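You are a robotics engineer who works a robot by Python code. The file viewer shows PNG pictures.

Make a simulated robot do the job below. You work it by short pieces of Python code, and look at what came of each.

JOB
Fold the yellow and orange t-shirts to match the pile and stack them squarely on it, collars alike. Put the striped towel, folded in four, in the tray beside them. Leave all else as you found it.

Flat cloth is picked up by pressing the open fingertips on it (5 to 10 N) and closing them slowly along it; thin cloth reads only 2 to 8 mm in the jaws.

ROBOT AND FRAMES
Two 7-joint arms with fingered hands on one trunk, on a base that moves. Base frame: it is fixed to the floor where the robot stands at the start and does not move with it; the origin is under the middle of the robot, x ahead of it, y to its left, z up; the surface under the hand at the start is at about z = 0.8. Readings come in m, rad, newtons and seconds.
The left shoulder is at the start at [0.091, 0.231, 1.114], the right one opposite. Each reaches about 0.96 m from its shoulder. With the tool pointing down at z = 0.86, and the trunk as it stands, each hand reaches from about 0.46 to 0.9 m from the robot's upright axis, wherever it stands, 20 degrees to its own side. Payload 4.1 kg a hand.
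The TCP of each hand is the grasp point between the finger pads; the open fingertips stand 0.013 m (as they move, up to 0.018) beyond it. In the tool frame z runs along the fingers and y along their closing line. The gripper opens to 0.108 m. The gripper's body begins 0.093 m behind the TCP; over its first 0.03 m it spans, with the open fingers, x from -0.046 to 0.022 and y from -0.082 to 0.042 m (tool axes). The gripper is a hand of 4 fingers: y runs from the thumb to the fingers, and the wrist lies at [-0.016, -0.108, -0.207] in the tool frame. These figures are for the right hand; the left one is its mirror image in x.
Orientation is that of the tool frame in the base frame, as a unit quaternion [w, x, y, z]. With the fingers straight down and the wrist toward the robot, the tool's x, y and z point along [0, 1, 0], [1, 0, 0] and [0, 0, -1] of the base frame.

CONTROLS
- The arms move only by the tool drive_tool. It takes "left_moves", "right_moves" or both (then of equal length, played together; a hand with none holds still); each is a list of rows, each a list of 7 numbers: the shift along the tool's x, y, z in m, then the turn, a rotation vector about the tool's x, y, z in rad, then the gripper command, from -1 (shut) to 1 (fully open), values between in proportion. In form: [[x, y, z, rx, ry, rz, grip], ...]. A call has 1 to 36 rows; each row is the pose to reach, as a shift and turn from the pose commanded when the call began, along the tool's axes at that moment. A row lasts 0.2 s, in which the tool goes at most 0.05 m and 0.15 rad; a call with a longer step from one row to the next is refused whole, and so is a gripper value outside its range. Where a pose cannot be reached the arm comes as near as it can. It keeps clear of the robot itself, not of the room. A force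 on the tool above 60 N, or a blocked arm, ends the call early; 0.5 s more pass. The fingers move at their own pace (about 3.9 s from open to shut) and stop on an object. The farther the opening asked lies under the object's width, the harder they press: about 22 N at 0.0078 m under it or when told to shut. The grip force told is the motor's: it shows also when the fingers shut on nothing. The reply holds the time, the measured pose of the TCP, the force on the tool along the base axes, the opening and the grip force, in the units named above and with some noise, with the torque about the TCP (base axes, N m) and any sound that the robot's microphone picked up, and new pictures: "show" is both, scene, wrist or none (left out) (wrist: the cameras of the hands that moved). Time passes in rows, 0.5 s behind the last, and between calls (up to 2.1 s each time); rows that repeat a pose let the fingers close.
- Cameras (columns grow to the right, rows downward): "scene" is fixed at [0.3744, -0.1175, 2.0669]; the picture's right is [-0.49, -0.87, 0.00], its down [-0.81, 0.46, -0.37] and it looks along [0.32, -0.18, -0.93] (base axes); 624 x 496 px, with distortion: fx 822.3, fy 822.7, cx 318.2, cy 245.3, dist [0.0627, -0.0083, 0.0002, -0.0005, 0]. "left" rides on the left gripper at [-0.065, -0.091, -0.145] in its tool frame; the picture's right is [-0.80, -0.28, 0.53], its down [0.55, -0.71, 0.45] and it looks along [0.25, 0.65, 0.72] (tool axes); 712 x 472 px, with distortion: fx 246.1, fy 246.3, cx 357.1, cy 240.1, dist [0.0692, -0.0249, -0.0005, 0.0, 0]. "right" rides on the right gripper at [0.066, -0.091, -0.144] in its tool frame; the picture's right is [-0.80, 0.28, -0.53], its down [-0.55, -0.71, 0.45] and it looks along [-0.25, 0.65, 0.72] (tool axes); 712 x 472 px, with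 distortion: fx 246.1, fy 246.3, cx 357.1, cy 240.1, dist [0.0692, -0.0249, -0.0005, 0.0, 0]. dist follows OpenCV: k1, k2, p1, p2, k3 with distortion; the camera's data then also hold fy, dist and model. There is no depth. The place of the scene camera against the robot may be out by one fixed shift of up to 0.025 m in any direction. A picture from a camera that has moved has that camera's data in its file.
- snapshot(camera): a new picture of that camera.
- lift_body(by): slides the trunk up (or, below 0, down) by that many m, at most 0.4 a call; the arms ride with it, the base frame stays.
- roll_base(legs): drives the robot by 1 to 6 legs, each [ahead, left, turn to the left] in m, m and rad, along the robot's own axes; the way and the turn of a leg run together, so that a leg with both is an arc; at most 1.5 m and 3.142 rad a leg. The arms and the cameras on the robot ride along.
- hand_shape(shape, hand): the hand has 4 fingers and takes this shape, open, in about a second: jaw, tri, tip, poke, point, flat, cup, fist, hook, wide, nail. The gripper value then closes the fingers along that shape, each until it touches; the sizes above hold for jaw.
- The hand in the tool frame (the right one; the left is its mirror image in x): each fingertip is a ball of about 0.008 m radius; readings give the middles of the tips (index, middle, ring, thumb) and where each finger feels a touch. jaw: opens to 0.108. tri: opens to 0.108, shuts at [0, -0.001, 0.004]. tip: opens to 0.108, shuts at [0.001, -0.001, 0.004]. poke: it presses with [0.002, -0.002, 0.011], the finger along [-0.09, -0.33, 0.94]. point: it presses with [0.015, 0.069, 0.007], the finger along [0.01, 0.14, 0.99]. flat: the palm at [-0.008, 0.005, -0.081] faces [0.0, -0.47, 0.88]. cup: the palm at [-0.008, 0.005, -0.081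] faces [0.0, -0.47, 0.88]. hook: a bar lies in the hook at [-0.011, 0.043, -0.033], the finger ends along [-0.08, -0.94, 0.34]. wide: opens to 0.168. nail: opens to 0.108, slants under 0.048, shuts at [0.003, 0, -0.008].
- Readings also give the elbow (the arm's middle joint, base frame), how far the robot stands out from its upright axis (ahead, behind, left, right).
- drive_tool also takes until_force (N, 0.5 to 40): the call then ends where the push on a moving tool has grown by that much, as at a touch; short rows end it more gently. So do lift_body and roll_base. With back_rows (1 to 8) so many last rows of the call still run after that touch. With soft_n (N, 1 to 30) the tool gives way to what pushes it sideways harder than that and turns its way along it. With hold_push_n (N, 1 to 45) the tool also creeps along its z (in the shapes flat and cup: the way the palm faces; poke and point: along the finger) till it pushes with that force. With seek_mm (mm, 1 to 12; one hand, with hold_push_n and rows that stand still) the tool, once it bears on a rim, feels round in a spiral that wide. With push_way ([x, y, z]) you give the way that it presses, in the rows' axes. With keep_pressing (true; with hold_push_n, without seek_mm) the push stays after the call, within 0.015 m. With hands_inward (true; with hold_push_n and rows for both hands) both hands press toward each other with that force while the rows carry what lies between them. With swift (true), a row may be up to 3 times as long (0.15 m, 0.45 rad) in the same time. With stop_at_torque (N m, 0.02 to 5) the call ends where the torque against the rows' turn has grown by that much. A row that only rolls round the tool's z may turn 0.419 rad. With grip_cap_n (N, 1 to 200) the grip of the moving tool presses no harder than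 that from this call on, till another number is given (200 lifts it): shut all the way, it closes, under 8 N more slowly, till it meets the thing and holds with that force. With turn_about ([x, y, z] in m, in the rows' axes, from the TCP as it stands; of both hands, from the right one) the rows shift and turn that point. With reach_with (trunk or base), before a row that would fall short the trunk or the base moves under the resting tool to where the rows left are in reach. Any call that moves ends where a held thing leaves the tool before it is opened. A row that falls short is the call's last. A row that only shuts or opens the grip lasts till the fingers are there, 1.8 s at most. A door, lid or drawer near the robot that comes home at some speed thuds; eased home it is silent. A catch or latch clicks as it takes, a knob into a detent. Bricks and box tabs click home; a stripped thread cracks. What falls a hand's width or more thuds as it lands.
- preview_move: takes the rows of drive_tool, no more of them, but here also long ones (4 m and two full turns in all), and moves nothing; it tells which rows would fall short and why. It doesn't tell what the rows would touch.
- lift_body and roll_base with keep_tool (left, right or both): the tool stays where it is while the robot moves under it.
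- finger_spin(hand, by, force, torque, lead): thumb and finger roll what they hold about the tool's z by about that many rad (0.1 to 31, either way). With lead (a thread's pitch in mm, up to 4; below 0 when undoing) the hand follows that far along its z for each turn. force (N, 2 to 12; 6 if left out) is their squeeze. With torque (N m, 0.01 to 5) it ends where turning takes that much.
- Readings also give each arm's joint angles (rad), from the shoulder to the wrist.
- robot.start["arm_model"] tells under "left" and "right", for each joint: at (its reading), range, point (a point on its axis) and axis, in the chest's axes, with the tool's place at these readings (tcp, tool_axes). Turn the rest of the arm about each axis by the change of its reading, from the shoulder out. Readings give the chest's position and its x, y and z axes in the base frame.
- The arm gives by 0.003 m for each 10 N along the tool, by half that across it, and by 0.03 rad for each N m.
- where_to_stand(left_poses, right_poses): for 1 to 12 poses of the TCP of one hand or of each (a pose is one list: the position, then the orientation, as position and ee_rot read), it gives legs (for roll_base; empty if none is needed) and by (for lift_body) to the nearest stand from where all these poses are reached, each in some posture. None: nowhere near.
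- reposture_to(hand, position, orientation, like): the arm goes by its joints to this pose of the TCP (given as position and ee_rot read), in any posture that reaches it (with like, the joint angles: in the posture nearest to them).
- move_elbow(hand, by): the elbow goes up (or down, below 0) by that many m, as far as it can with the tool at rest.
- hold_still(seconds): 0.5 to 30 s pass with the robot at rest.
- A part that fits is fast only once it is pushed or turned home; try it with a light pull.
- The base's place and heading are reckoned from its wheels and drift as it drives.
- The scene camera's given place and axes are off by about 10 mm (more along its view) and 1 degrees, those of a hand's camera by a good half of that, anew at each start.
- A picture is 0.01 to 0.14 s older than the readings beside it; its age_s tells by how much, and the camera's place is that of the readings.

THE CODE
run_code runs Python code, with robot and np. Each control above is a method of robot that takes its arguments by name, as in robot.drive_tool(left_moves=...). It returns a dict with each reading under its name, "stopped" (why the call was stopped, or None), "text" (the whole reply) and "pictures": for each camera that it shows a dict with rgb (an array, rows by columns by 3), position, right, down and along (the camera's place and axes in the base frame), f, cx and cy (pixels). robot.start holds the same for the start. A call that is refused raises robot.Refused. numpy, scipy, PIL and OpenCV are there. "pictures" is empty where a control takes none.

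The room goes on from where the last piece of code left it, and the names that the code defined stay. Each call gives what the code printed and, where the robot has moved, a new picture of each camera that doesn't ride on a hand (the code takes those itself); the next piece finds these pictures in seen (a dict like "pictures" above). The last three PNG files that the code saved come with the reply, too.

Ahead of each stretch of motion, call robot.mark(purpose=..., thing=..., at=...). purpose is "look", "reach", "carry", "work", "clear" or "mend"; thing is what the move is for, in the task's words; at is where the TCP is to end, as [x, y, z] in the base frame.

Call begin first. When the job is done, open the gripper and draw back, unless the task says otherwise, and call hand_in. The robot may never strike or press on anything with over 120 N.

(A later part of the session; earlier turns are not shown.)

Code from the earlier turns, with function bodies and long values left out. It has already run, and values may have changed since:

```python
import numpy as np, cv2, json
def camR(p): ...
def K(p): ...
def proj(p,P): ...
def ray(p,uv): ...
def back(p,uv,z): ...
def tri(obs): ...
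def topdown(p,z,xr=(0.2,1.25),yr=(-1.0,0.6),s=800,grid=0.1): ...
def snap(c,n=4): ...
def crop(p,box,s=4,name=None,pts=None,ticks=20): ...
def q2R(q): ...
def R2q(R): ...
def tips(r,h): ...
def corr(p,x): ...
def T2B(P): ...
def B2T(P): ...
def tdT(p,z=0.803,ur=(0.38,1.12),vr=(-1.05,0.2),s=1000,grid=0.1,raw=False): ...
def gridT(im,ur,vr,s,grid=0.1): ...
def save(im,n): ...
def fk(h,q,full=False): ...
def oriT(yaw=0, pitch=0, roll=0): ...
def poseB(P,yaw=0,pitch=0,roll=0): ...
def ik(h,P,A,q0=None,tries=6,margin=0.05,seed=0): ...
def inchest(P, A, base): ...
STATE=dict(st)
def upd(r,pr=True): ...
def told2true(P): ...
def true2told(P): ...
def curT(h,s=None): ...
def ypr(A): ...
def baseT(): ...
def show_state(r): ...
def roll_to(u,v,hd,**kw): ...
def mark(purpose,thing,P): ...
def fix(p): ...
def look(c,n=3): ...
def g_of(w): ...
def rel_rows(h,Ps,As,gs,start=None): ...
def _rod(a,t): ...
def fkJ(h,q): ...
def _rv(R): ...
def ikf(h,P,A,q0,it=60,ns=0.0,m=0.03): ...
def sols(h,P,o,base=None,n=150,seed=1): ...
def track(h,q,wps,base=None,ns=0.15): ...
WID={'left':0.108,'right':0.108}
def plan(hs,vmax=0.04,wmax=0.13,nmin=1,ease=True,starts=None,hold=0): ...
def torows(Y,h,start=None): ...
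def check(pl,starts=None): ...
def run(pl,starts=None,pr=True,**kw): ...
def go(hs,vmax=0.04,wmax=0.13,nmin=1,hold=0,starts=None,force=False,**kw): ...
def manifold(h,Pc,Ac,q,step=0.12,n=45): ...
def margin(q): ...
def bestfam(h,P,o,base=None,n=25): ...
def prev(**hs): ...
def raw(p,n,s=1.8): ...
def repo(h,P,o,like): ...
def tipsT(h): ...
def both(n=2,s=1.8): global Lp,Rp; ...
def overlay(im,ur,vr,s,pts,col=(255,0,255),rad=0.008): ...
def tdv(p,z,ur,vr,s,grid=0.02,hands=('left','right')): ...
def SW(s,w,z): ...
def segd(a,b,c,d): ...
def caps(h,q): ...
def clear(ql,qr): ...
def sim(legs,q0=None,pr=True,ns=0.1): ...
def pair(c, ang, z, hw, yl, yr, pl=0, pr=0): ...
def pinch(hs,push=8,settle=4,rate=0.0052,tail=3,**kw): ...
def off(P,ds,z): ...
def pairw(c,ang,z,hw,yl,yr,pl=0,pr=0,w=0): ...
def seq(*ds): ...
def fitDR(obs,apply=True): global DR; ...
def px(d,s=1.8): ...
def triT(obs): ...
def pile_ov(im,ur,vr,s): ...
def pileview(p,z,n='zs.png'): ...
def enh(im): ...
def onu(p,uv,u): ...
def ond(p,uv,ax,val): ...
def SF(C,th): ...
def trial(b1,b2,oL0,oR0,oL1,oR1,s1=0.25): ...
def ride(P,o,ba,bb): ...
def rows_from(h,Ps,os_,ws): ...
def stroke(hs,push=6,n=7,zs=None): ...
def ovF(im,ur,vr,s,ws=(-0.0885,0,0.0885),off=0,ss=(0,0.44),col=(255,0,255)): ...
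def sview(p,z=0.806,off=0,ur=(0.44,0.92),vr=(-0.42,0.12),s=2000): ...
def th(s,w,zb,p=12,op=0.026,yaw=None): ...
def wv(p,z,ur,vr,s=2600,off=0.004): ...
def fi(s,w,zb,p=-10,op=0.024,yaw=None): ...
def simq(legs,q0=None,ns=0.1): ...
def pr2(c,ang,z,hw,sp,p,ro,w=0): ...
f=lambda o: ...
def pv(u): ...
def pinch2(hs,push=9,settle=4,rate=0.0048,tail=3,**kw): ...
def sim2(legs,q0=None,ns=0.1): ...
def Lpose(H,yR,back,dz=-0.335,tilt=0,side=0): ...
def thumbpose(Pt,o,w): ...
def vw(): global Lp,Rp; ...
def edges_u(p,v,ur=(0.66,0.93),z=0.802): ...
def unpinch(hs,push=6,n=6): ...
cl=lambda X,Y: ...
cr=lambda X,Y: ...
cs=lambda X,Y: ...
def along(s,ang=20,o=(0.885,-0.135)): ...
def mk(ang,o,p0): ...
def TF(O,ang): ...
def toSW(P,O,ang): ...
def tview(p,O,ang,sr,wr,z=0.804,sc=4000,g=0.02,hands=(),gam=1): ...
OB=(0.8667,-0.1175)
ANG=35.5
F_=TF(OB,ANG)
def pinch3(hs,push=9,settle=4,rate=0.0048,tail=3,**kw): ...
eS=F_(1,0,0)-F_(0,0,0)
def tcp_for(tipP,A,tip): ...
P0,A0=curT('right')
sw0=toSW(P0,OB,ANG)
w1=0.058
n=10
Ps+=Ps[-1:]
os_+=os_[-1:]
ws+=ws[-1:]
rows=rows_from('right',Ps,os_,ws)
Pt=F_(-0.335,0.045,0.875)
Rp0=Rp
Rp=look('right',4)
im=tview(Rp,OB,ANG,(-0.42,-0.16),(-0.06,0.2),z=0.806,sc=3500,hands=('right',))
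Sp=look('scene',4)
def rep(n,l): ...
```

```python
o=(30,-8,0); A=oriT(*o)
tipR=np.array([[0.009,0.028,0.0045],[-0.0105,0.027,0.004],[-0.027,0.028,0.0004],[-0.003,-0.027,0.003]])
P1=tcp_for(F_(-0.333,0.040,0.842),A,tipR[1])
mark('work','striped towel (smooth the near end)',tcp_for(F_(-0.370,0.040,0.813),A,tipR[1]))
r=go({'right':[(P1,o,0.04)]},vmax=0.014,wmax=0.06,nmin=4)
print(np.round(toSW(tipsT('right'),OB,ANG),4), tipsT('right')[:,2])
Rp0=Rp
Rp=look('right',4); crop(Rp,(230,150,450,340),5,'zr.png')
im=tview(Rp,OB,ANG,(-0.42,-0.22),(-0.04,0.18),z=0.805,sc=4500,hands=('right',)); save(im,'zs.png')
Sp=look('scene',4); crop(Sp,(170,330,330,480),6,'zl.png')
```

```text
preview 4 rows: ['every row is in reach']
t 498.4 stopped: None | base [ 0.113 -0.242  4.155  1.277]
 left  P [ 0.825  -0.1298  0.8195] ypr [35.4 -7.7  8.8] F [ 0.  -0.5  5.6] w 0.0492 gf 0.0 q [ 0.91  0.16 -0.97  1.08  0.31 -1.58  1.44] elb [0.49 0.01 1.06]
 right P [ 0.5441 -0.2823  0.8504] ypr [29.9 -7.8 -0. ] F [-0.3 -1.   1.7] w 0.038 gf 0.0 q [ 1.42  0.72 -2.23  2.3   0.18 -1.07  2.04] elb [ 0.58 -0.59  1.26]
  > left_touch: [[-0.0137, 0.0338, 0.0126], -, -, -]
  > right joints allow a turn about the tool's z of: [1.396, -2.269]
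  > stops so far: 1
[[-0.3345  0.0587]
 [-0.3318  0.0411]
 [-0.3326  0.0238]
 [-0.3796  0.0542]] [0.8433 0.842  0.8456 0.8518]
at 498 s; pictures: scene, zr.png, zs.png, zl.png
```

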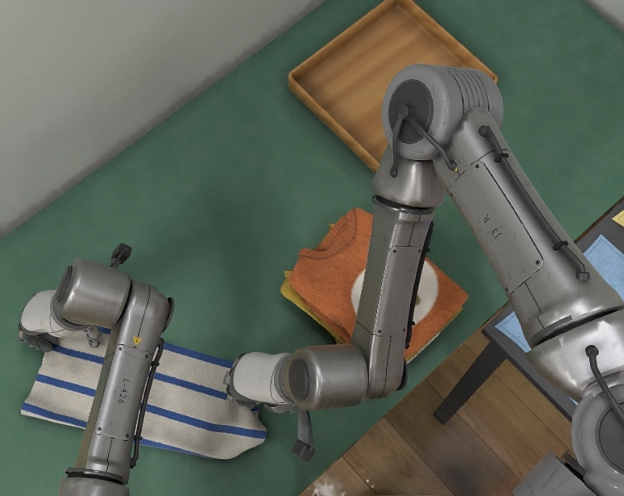

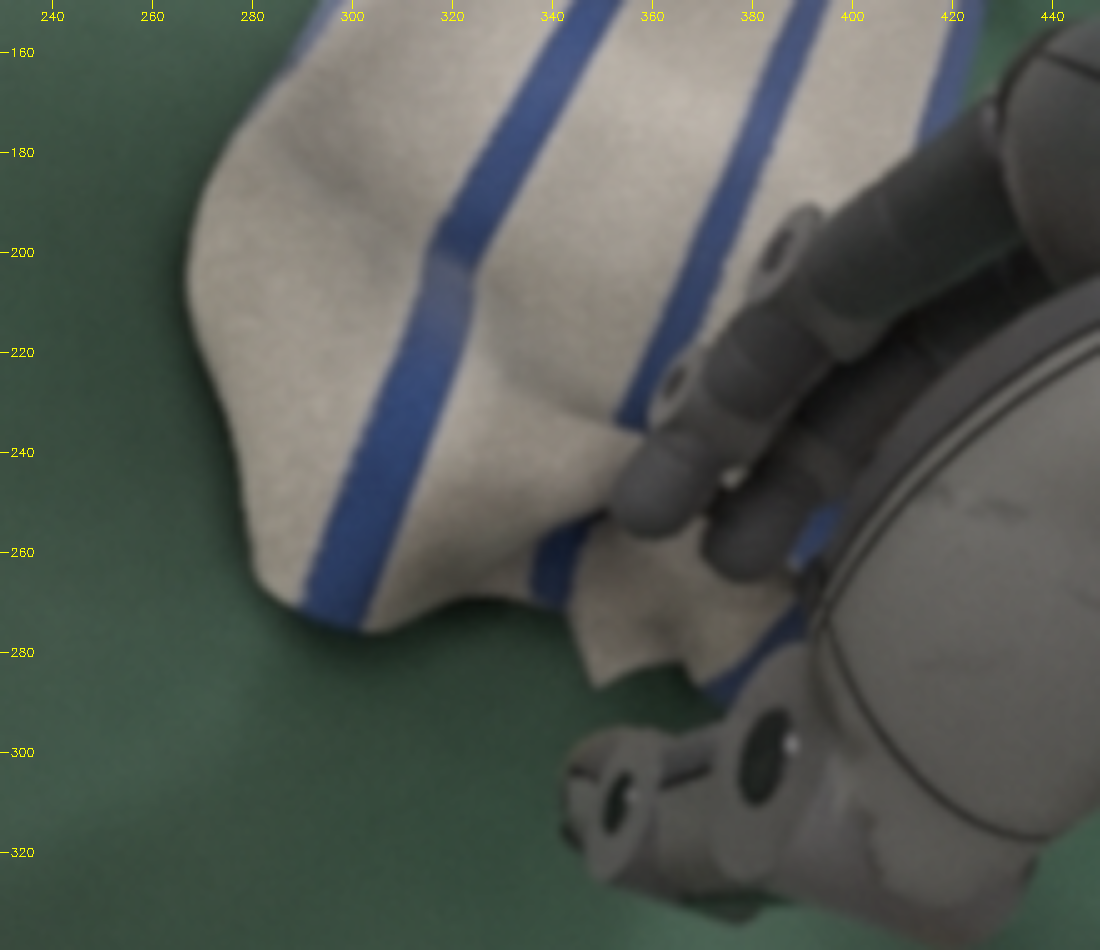

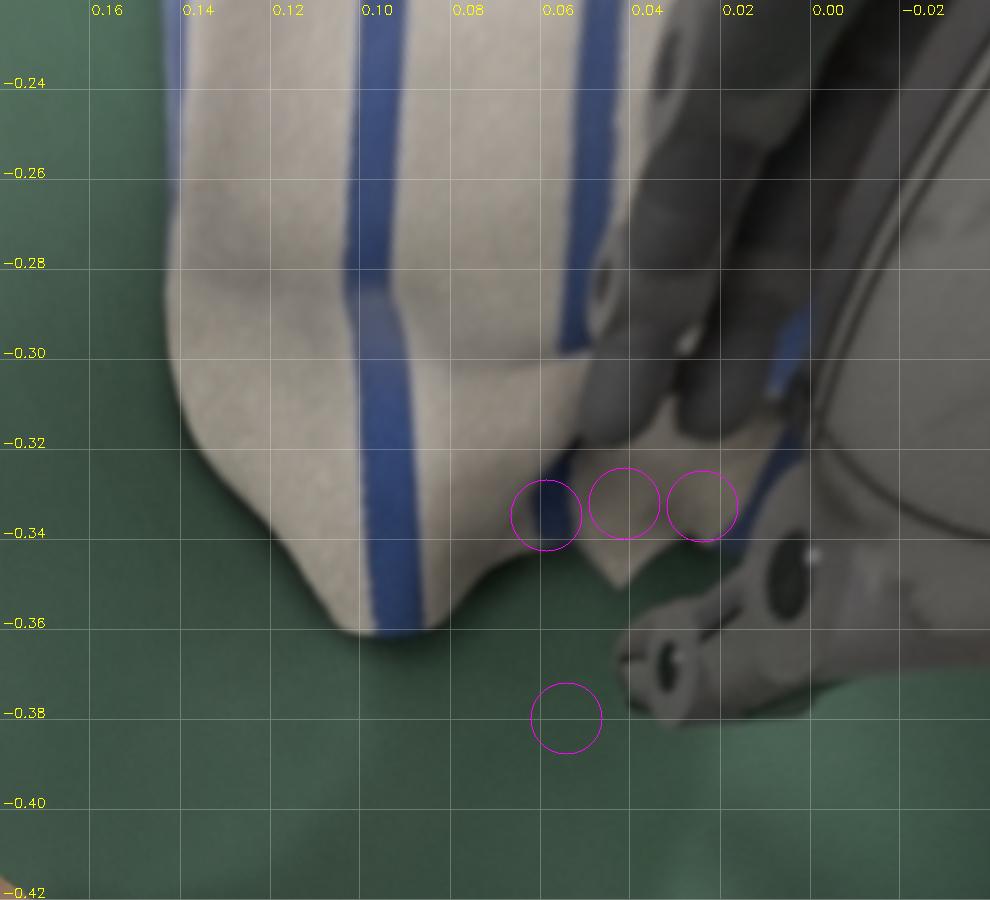

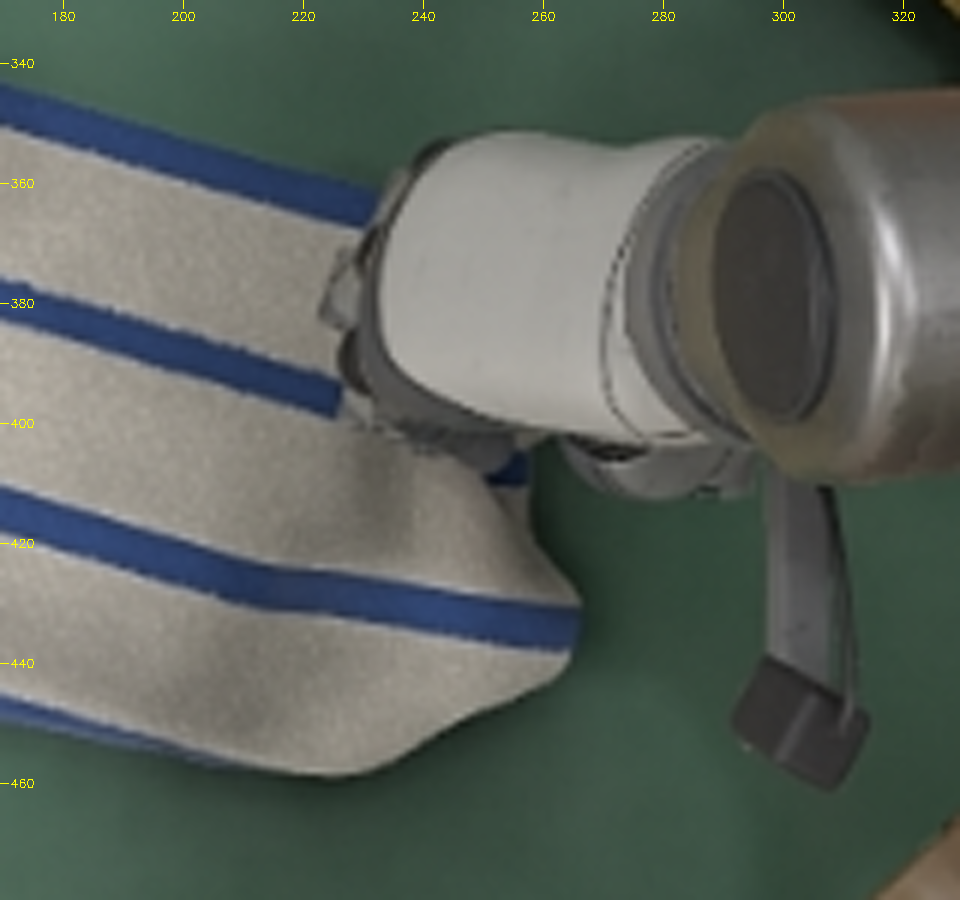

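```python
tipR=np.array(STATE['right_fingertips']); Ac=curT('right')[1]; Pc=curT('right')[0]
P2=tcp_for(F_(-0.330,0.041,0.8125),Ac,tipR[1]); P3=tcp_for(F_(-0.369,0.038,0.8125),Ac,tipR[1])
oc=tuple(ypr(Ac))
Ps=[Pc+(P2-Pc)*0.35,Pc+(P2-Pc)*0.72,P2,P2,P2,P2]; n=6
for i in range(1,n+1):
    t=i/n; t=t-0.3*np.sin(2*np.pi*t)/(2*np.pi); Ps.append(P2+(P3-P2)*t)
Ps+=Ps[-1:]
rows=[[float(x) for x in list(Ac.T@(p-Pc))+[0,0,0,g_of(WID['right'])]] for p in Ps]
r=upd(robot.drive_tool(right_moves=rows,hold_push_n=6,push_way=[float(x) for x in Ac.T@[0,0,-1]]))
print(np.round(toSW(tipsT('right'),OB,ANG),4), tipsT('right')[:,2])
Rp=look('right',4); crop(Rp,(230,120,450,310),5,'zr.png')
im=tview(Rp,OB,ANG,(-0.42,-0.22),(-0.04,0.18),z=0.805,sc=4500,hands=('right',)); save(im,'zs.png')
Sp=look('scene',4); crop(Sp,(170,330,330,480),6,'zl.png')
```

```text
t 501.2 stopped: None | base [ 0.113 -0.242  4.27   1.277]
 left  P [ 0.8248 -0.1297  0.8198] ypr [35.4 -7.6  8.9] F [-0.5 -0.3  6.1] w 0.0488 gf 0.0 q [ 0.91  0.16 -0.97  1.08  0.31 -1.58  1.44] elb [0.49 0.01 1.06]
 right P [ 0.5154 -0.3067  0.8248] ypr [30.  -7.8 -0. ] F [0.4 0.  1.6] w 0.0396 gf 0.0 q [ 1.31  0.75 -2.26  2.32  0.05 -1.12  2.03] elb [ 0.57 -0.61  1.23]
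  > left_touch: [[-0.013, 0.0344, 0.0134], -, -, -]
  > right joints allow a turn about the tool's z of: [1.396, -2.793]
  > stops so far: 1
[[-0.369   0.0549]
 [-0.3694  0.038 ]
 [-0.3702  0.0207]
 [-0.4238  0.0511]] [0.818  0.8164 0.82   0.8249]
at 501 s; pictures: scene, zr.png, zs.png, zl.png
```

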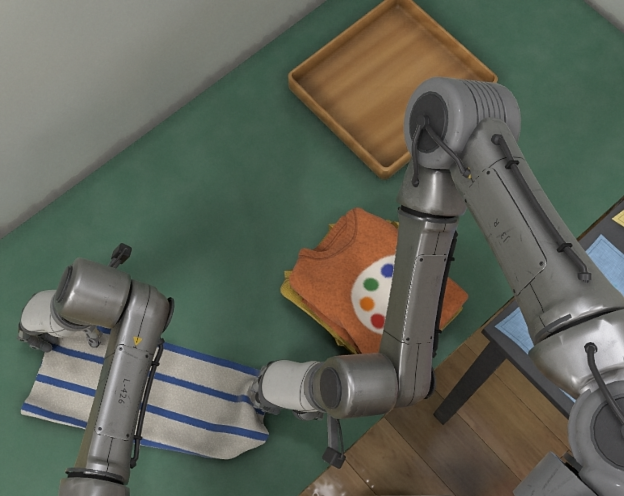

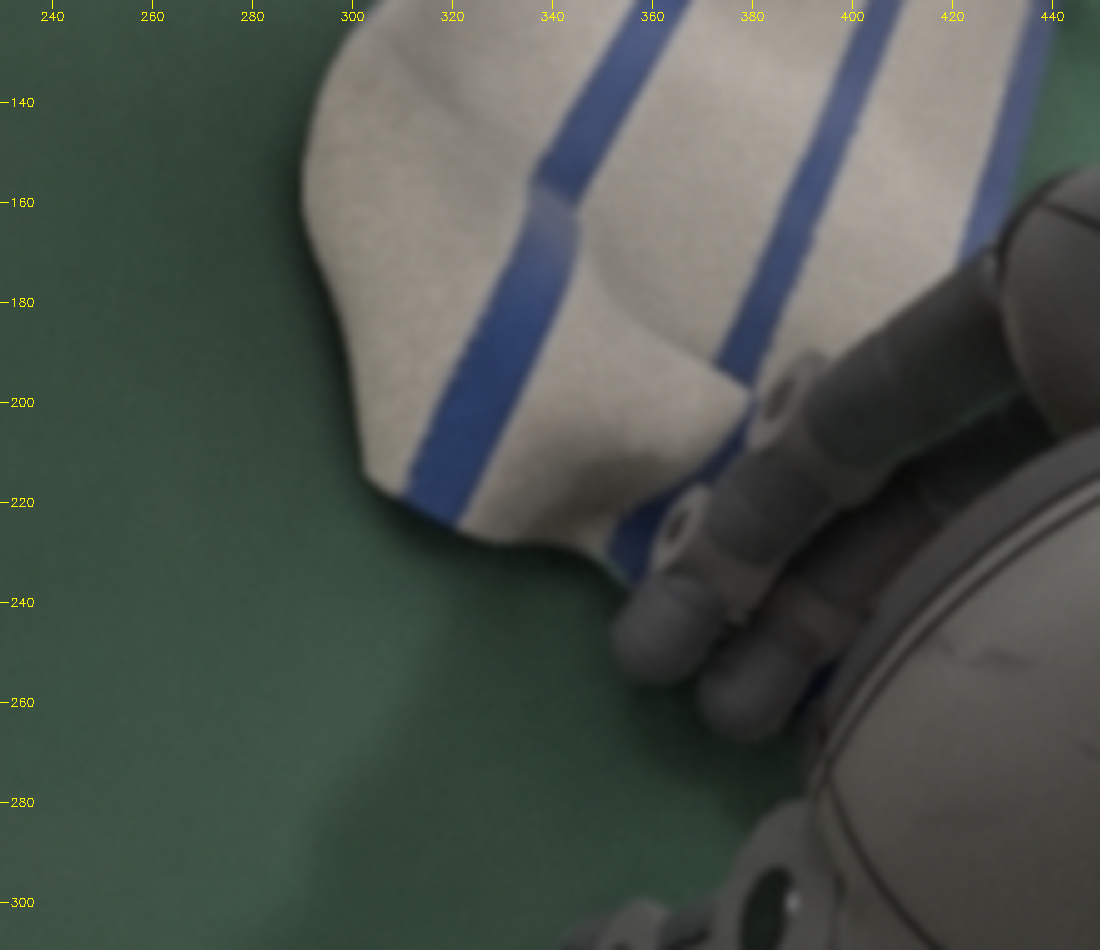

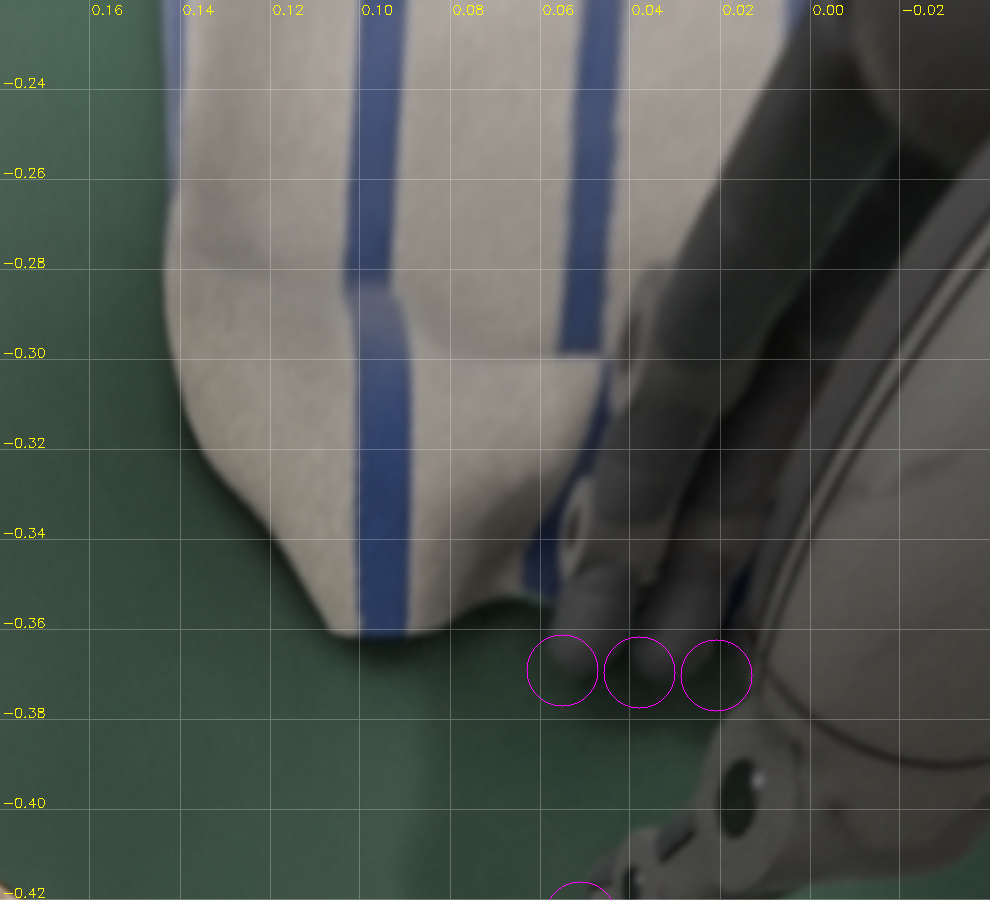

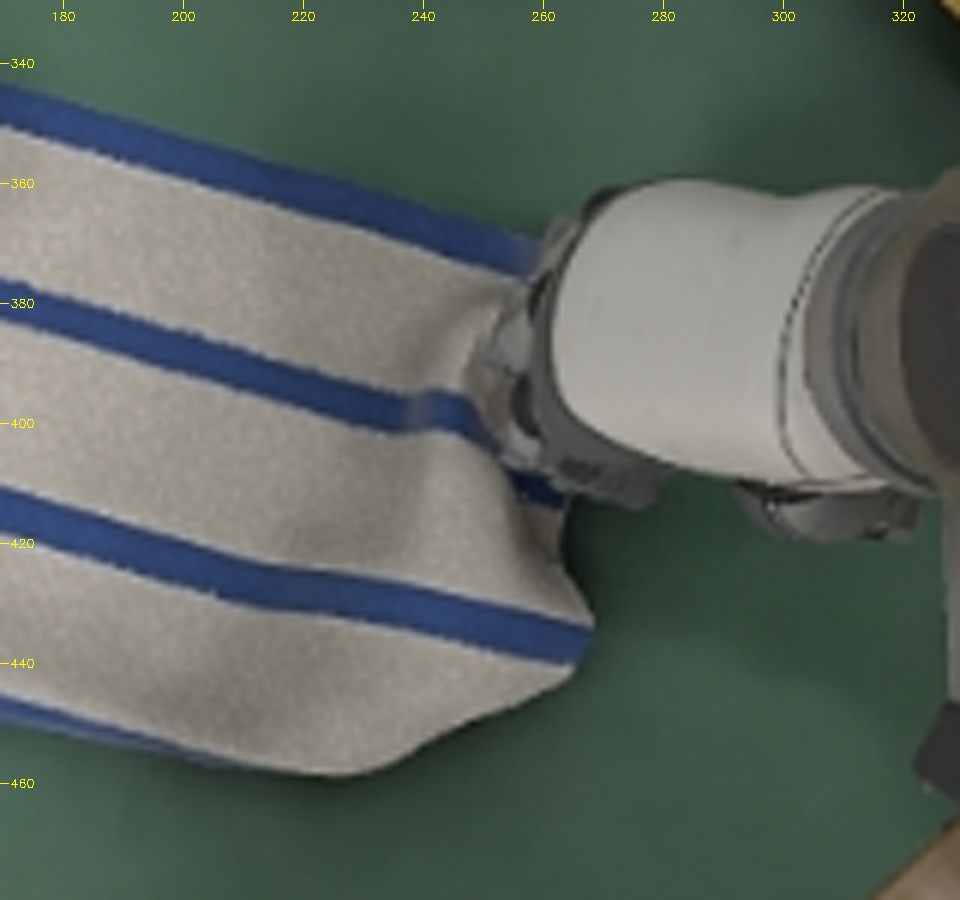

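```python
Pm=F_(-0.189,0.077,0.852)
PL=curT('left')[0]; PR=curT('right')[0]
hs={'left':[(PL+[-0.003,0.002,0.04],(35,-5,6),0.05),((0.755,-0.02,0.935),(26,3,0),0.05),((0.66,0.14,0.97),(15,10,0),0.05)],
    'right':[(PR+[0.003,0.003,0.035],(30,-6,0),0.045),((0.575,-0.25,0.878),(31,-2,0),0.052),(Pm,(33,1.0,0),0.058)]}
pl=plan(hs,vmax=0.04); 
if check(pl):
    mark('reach','striped towel (middle, for the second fold)',Pm-[0,0,0.036]); r=run(pl)
Sp=look('scene',4); Rp=look('right',3); raw(Rp,'zr.png',1.8)
im=tview(Sp,OB,ANG,(-0.42,0.04),(-0.06,0.2),z=0.805,sc=2400,hands=('right',)); save(im,'zs.png')
im=tview(Rp,OB,ANG,(-0.42,0.04),(-0.06,0.2),z=0.805,sc=2400,hands=('right',)); save(im,'zl.png')
print(np.round(toSW(tipsT('right'),OB,ANG),4), tipsT('right')[:,2])
```

```text
preview 12 rows: ['every row is in reach']
t 505.0 stopped: None | base [ 0.113 -0.242  4.27   1.276]
 left  P [0.6604 0.1409 0.9675] ypr [14.9  9.5 -0.2] F [-1.1 -0.5 -0.2] w 0.0495 gf 0.0 q [ 0.28  1.06 -0.59  2.27  0.28 -1.35  1.21] elb [0.25 0.33 1.09]
 right P [ 0.6691 -0.1658  0.8511] ypr [32.7  0.9 -0. ] F [-0.6 -1.1  1.7] w 0.0568 gf 0.1 q [ 1.45  0.52 -2.08  1.9   0.28 -0.87  1.94] elb [ 0.6  -0.51  1.25]
  > left joints allow a turn about the tool's z of: [4.538, -0.873]
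  > right joints allow a turn about the tool's z of: [1.92, -4.014]
  > stops so far: 1
[[-0.1519  0.0821]
 [-0.1538  0.0639]
 [-0.1531  0.0464]
 [-0.2242  0.0729]] [0.8478 0.8472 0.8502 0.8473]
at 505 s; pictures: scene, zr.png, zs.png, zl.png
```

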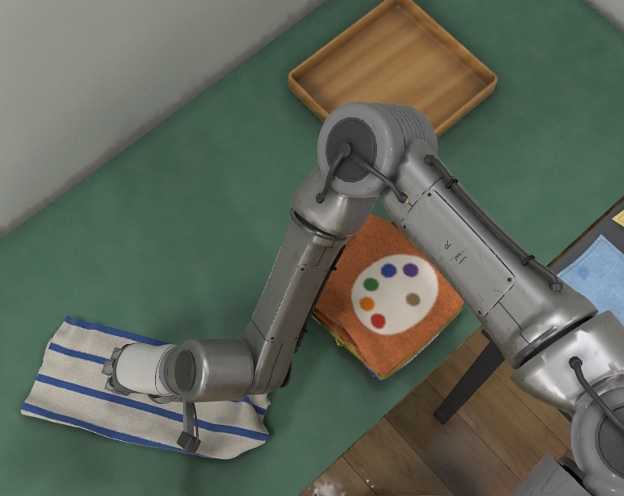

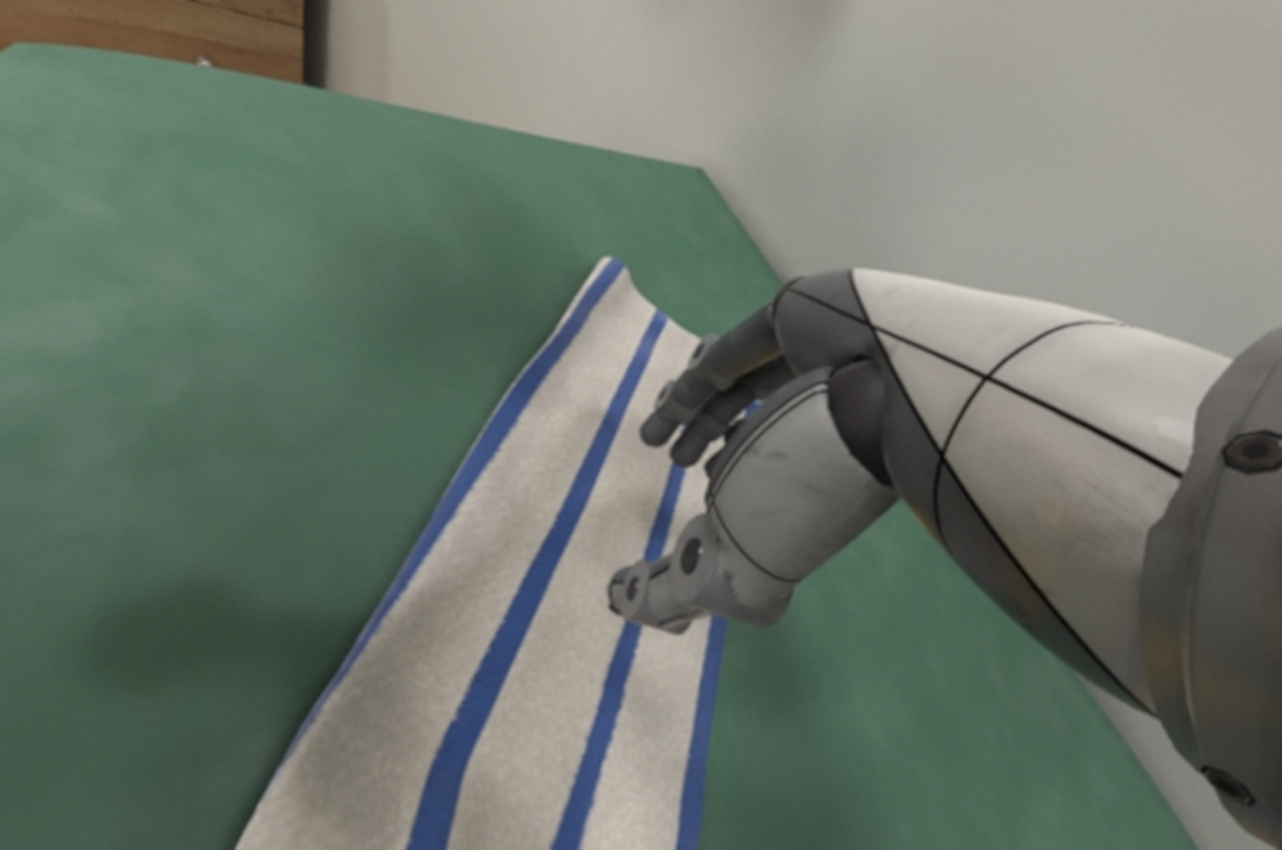

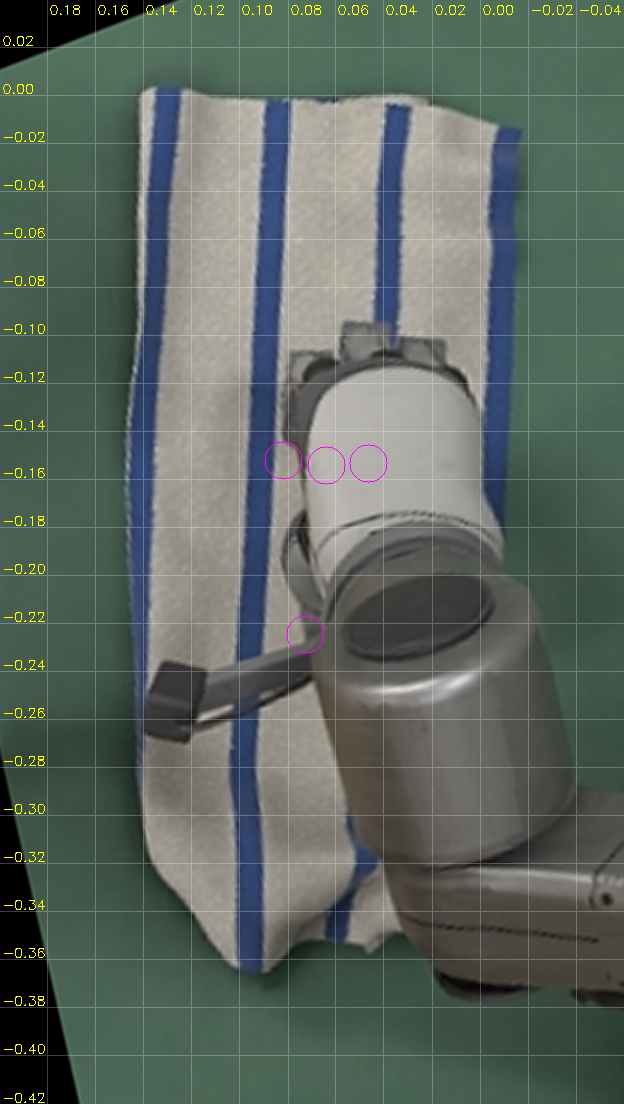

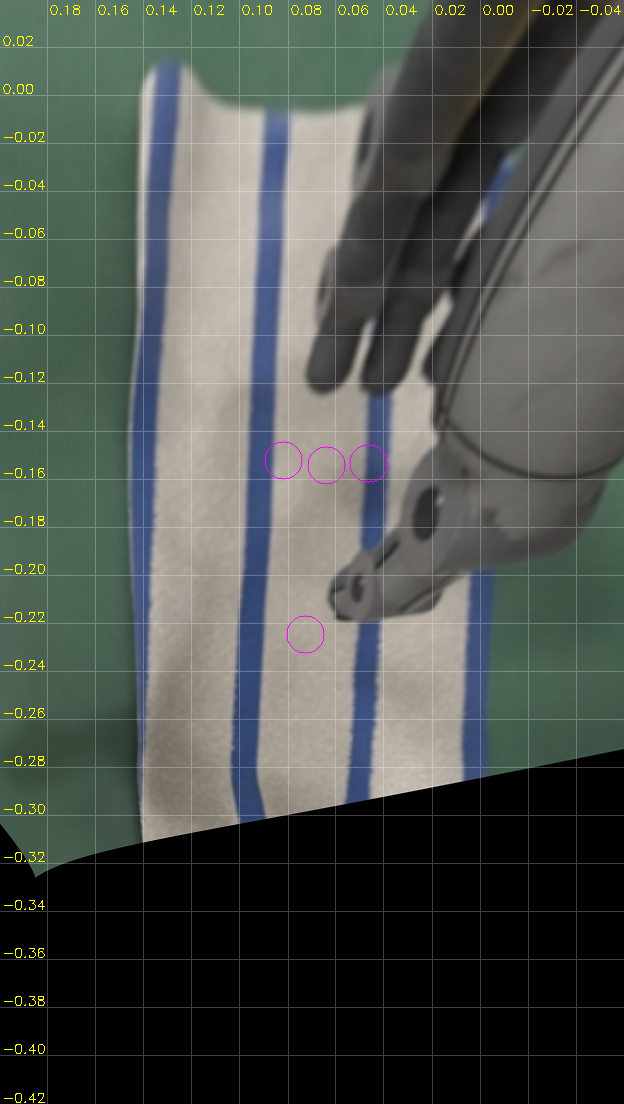

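```python
r=pinch3({'right':(-eS*0.003+np.array([0,0,-0.0345]),+1,0.4,0)},push=9.5,settle=4)
print(np.round(toSW(tipsT('right'),OB,ANG),4), tipsT('right')[:,2])
Sp=look('scene',4); Rp=look('right',3); raw(Rp,'zr.png',1.8)
im=tview(Sp,OB,ANG,(-0.42,0.04),(-0.06,0.2),z=0.805,sc=2400,hands=('right',)); save(im,'zs.png')
```

```text
t 510.7 stopped: None | base [ 0.113 -0.242  4.155  1.276]
 left  P [0.6603 0.1409 0.9673] ypr [14.9  9.5 -0.3] F [-1.1 -0.4  0. ] w 0.0495 gf 0.1 q [ 0.28  1.06 -0.59  2.27  0.28 -1.35  1.21] elb [0.25 0.33 1.09]
 right P [ 0.6894 -0.1521  0.8134] ypr [32.7  1.3  0.2] F [-1.1 -1.5  3.6] w 0.0 gf 21.7 q [ 1.37  0.46 -2.05  1.74  0.26 -0.81  1.9 ] elb [ 0.59 -0.5   1.22]
  > left_mean force: [-1.08, -0.5, -0.08]
  > right_mean force: [-0.71, -1.29, 4.22]
  > right joints allow a turn about the tool's z of: [2.094, -2.618]
  > stops so far: 1
[[-0.1605  0.0843]
 [-0.1693  0.0641]
 [-0.166   0.0475]
 [-0.1668  0.0773]] [0.8086 0.8103 0.8132 0.8098]
at 511 s; pictures: scene, zr.png, zs.png
```

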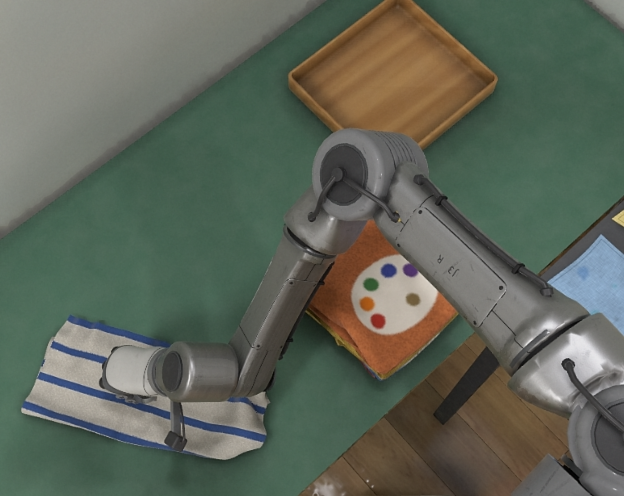

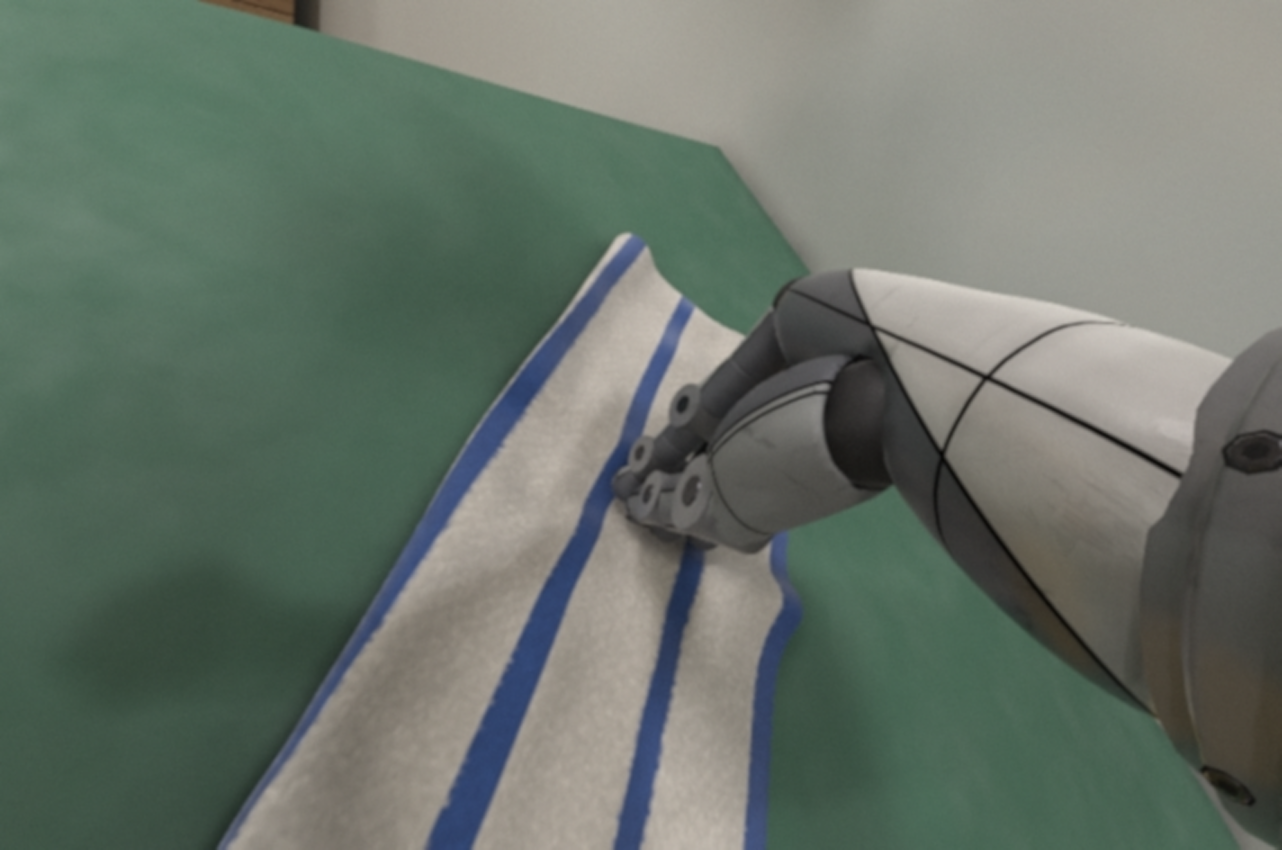

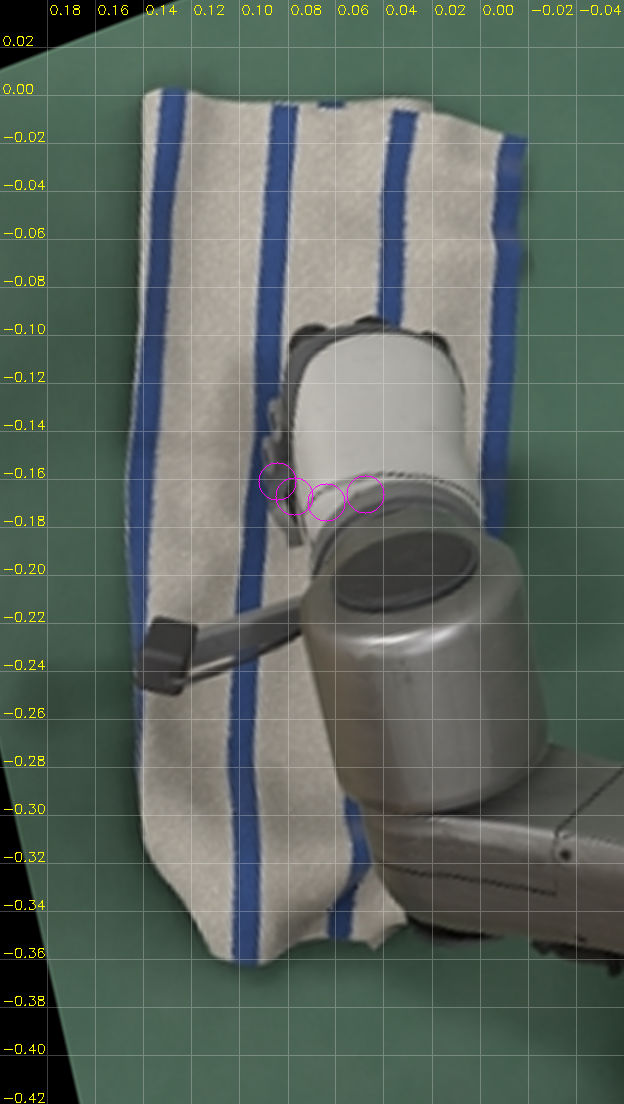

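```python
o=(32.7,1.9,0)
Pm=F_(-0.1925,0.076,0.826)
mark('mend','striped towel (pinch the middle again)',Pm-[0,0,0.012])
Pc=curT('right')[0]
r=go({'right':[(Pc+[0,0,0.012]-eS*0.003,(32.7,1.4,0),0.006),(Pm,o,0.068)]},vmax=0.012,hold=1)
print(np.round(toSW(tipsT('right'),OB,ANG),4), tipsT('right')[:,2], STATE['right_ft_force'])
Ac=curT('right')[1]
rows=[[float(x) for x in list(Ac.T@np.array([0,0,-d]))+[0,0,0,g_of(0.068)]] for d in (0.006,0.011,0.011,0.011,0.011,0.011,0.011)]
r=upd(robot.drive_tool(right_moves=rows,hold_push_n=12,keep_pressing=True))
print([l for l in r['text'].split('\n') if 'right' in l and ('touch' in l or 'torque' in l or 'fingertips' in l)])
print(np.round(toSW(tipsT('right'),OB,ANG),4), tipsT('right')[:,2])
Rp=look('right',3); raw(Rp,'zr.png',1.8)
```

```text
preview 14 rows: ['every row is in reach']
t 514.3 stopped: None | base [ 0.113 -0.242  4.27   1.276]
 left  P [0.6604 0.141  0.9673] ypr [14.9  9.5 -0.2] F [-1.  -0.2 -0.3] w 0.0495 gf 0.1 q [ 0.28  1.06 -0.59  2.27  0.28 -1.35  1.21] elb [0.25 0.33 1.09]
 right P [ 0.6659 -0.1679  0.8233] ypr [32.7  1.8 -0.2] F [-0.6 -1.6  1.2] w 0.0644 gf 0.0 q [ 1.36  0.52 -2.05  1.85  0.21 -0.89  1.92] elb [ 0.59 -0.52  1.22]
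  > right joints allow a turn about the tool's z of: [1.92, -4.014]
  > stops so far: 1
[[-0.1513  0.0827]
 [-0.1521  0.0645]
 [-0.153   0.0451]
 [-0.2337  0.0731]] [0.8211 0.821  0.8241 0.8196] [-0.6, -1.6, 1.2]
t 516.2 stopped: None | base [ 0.113 -0.242  4.155  1.276]
 left  P [0.6599 0.141  0.9675] ypr [14.9  9.5 -0.2] F [-0.7  0.2 -0.4] w 0.0495 gf 0.0 q [ 0.28  1.06 -0.59  2.27  0.28 -1.35  1.21] elb [0.25 0.33 1.09]
 right P [ 0.6664 -0.1675  0.8137] ypr [32.7  1.2 -0.4] F [ 0.2 -2.  10.8] w 0.0683 gf 0.1 q [ 1.34  0.5  -2.05  1.82  0.22 -0.88  1.9 ] elb [ 0.59 -0.52  1.21]
  > left_mean force: [-0.64, 0.13, -0.37]
  > right_mean force: [-0.32, -1.52, 11.3]
  > right_still pressing with: 12
  > right joints allow a turn about the tool's z of: [1.92, -4.014]
  > stops so far: 1
['right_wrist_torque: [-0.17, 0.47, 0.19]', 'right_fingertips: [[0.0091, 0.041, 0.0035], [-0.0098, 0.0413, 0.0037], [-0.0282, 0.0415, 0.0], [-0.0041, -0.0425, 0.0036]]']
[[-0.1507  0.0827]
 [-0.1513  0.0638]
 [-0.1521  0.0455]
 [-0.2347  0.0736]] [0.811  0.8109 0.8147 0.8093]
at 516 s; pictures: scene, zr.png
```

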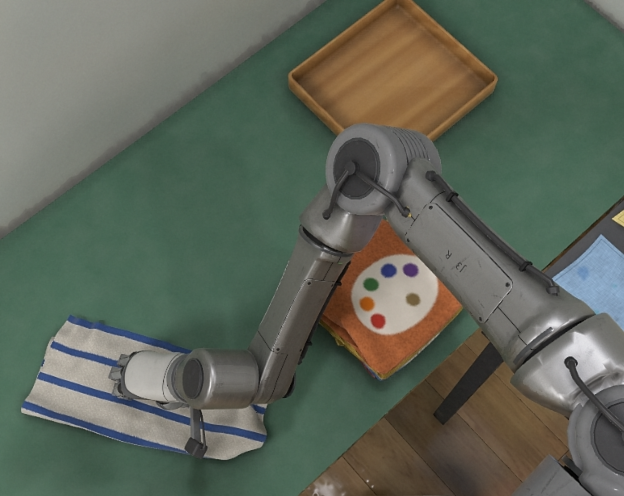

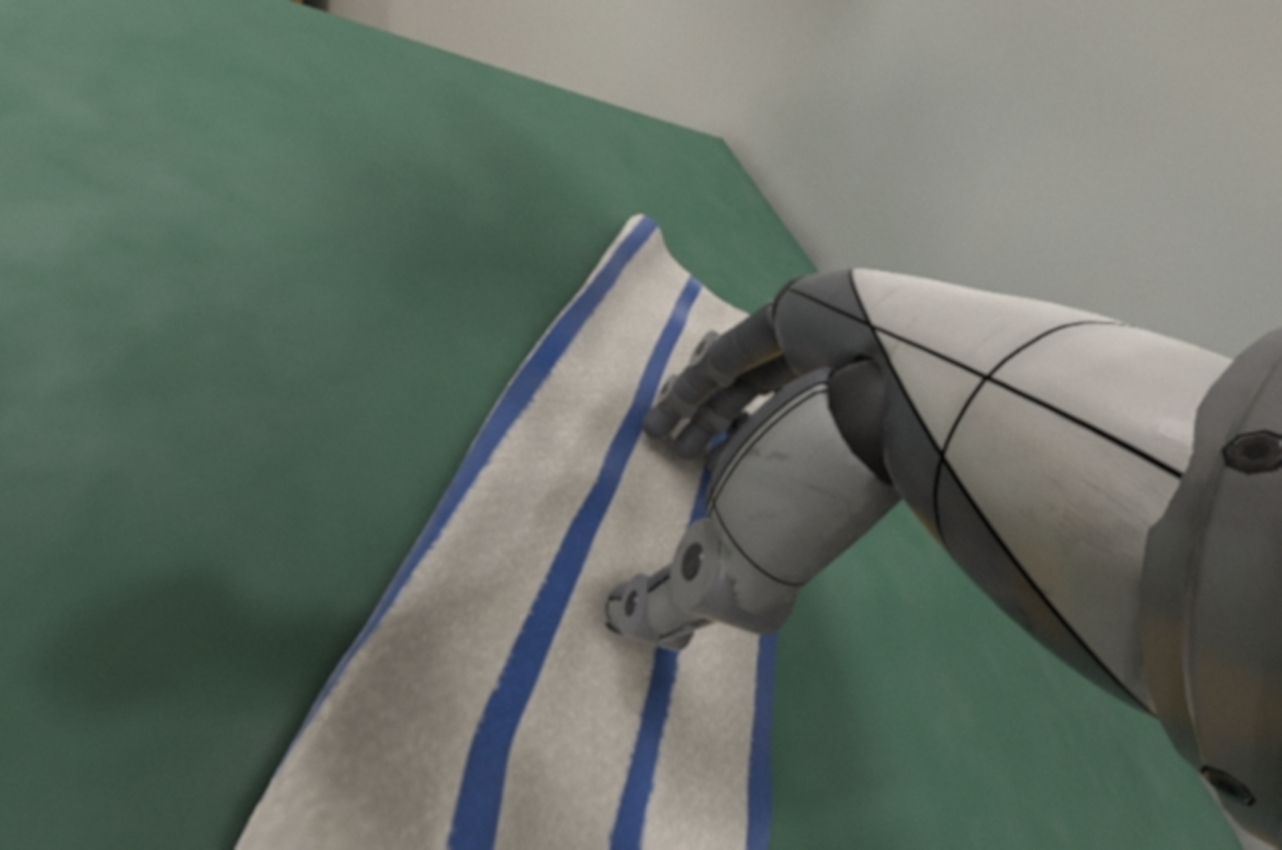

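```python
def close_part(h,w0,w1,an,push,rate=0.004,keep=True,tail=0,lead=0):
    A=curT(h)[1]; yh=A[:,1]*[1,1,0]; yh=A.T@(yh/np.linalg.norm(yh)); n=int(np.ceil((w0-w1)/rate)); rows=[[0,0,0,0,0,0,g_of(w0)]]*lead
    for k in range(1,n+1):
        w=w0+(w1-w0)*k/n; w=0 if w<0.004 else w
        rows.append(list(yh*an*(w0-max(w,0.004))/2)+[0,0,0,g_of(w)])
    if tail: rows+=[rows[-1][:6]+[-1]]*tail
    WID[h]=w1
    kw=dict(keep_pressing=True) if keep else {}
    return upd(robot.drive_tool(**{h+'_moves':[[float(x) for x in r] for r in rows]},hold_push_n=push,**kw))
r=close_part('right',0.068,0.046,+1,12)
print([l for l in r['text'].split('\n') if 'right' in l and ('touch' in l or 'torque' in l or 'fingertips' in l)])
print(np.round(toSW(tipsT('right'),OB,ANG),4), tipsT('right')[:,2])
Sp=look('scene',3); Rp=look('right',3); raw(Rp,'zr.png',1.8)
im=tview(Sp,OB,ANG,(-0.42,0.04),(-0.06,0.2),z=0.805,sc=2400,hands=('right',)); save(im,'zs.png')
```

```text
t 517.9 stopped: None | base [ 0.113 -0.242  4.27   1.276]
 left  P [0.66   0.1411 0.9675] ypr [14.9  9.5 -0.2] F [-0.3  0.1 -0.3] w 0.0495 gf 0.0 q [ 0.28  1.06 -0.59  2.27  0.28 -1.35  1.21] elb [0.25 0.33 1.09]
 right P [ 0.6757 -0.1606  0.8138] ypr [32.7  1.5 -0.3] F [ 0.5  2.5 13. ] w 0.0465 gf 0.1 q [ 1.34  0.49 -2.04  1.79  0.23 -0.86  1.89] elb [ 0.59 -0.51  1.21]
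  > right_still pressing with: 12
  > right joints allow a turn about the tool's z of: [2.094, -3.84]
  > stops so far: 1
['right_wrist_torque: [-0.45, 0.27, -0.1]', 'right_fingertips: [[0.009, 0.0315, 0.004], [-0.0109, 0.0302, 0.0045], [-0.0272, 0.0308, -0.0001], [-0.0024, -0.0323, 0.0025]]']
[[-0.1485  0.0833]
 [-0.1508  0.0634]
 [-0.1511  0.0472]
 [-0.2128  0.075 ]] [0.8106 0.8101 0.8148 0.8105]
at 518 s; pictures: scene, zr.png, zs.png
```

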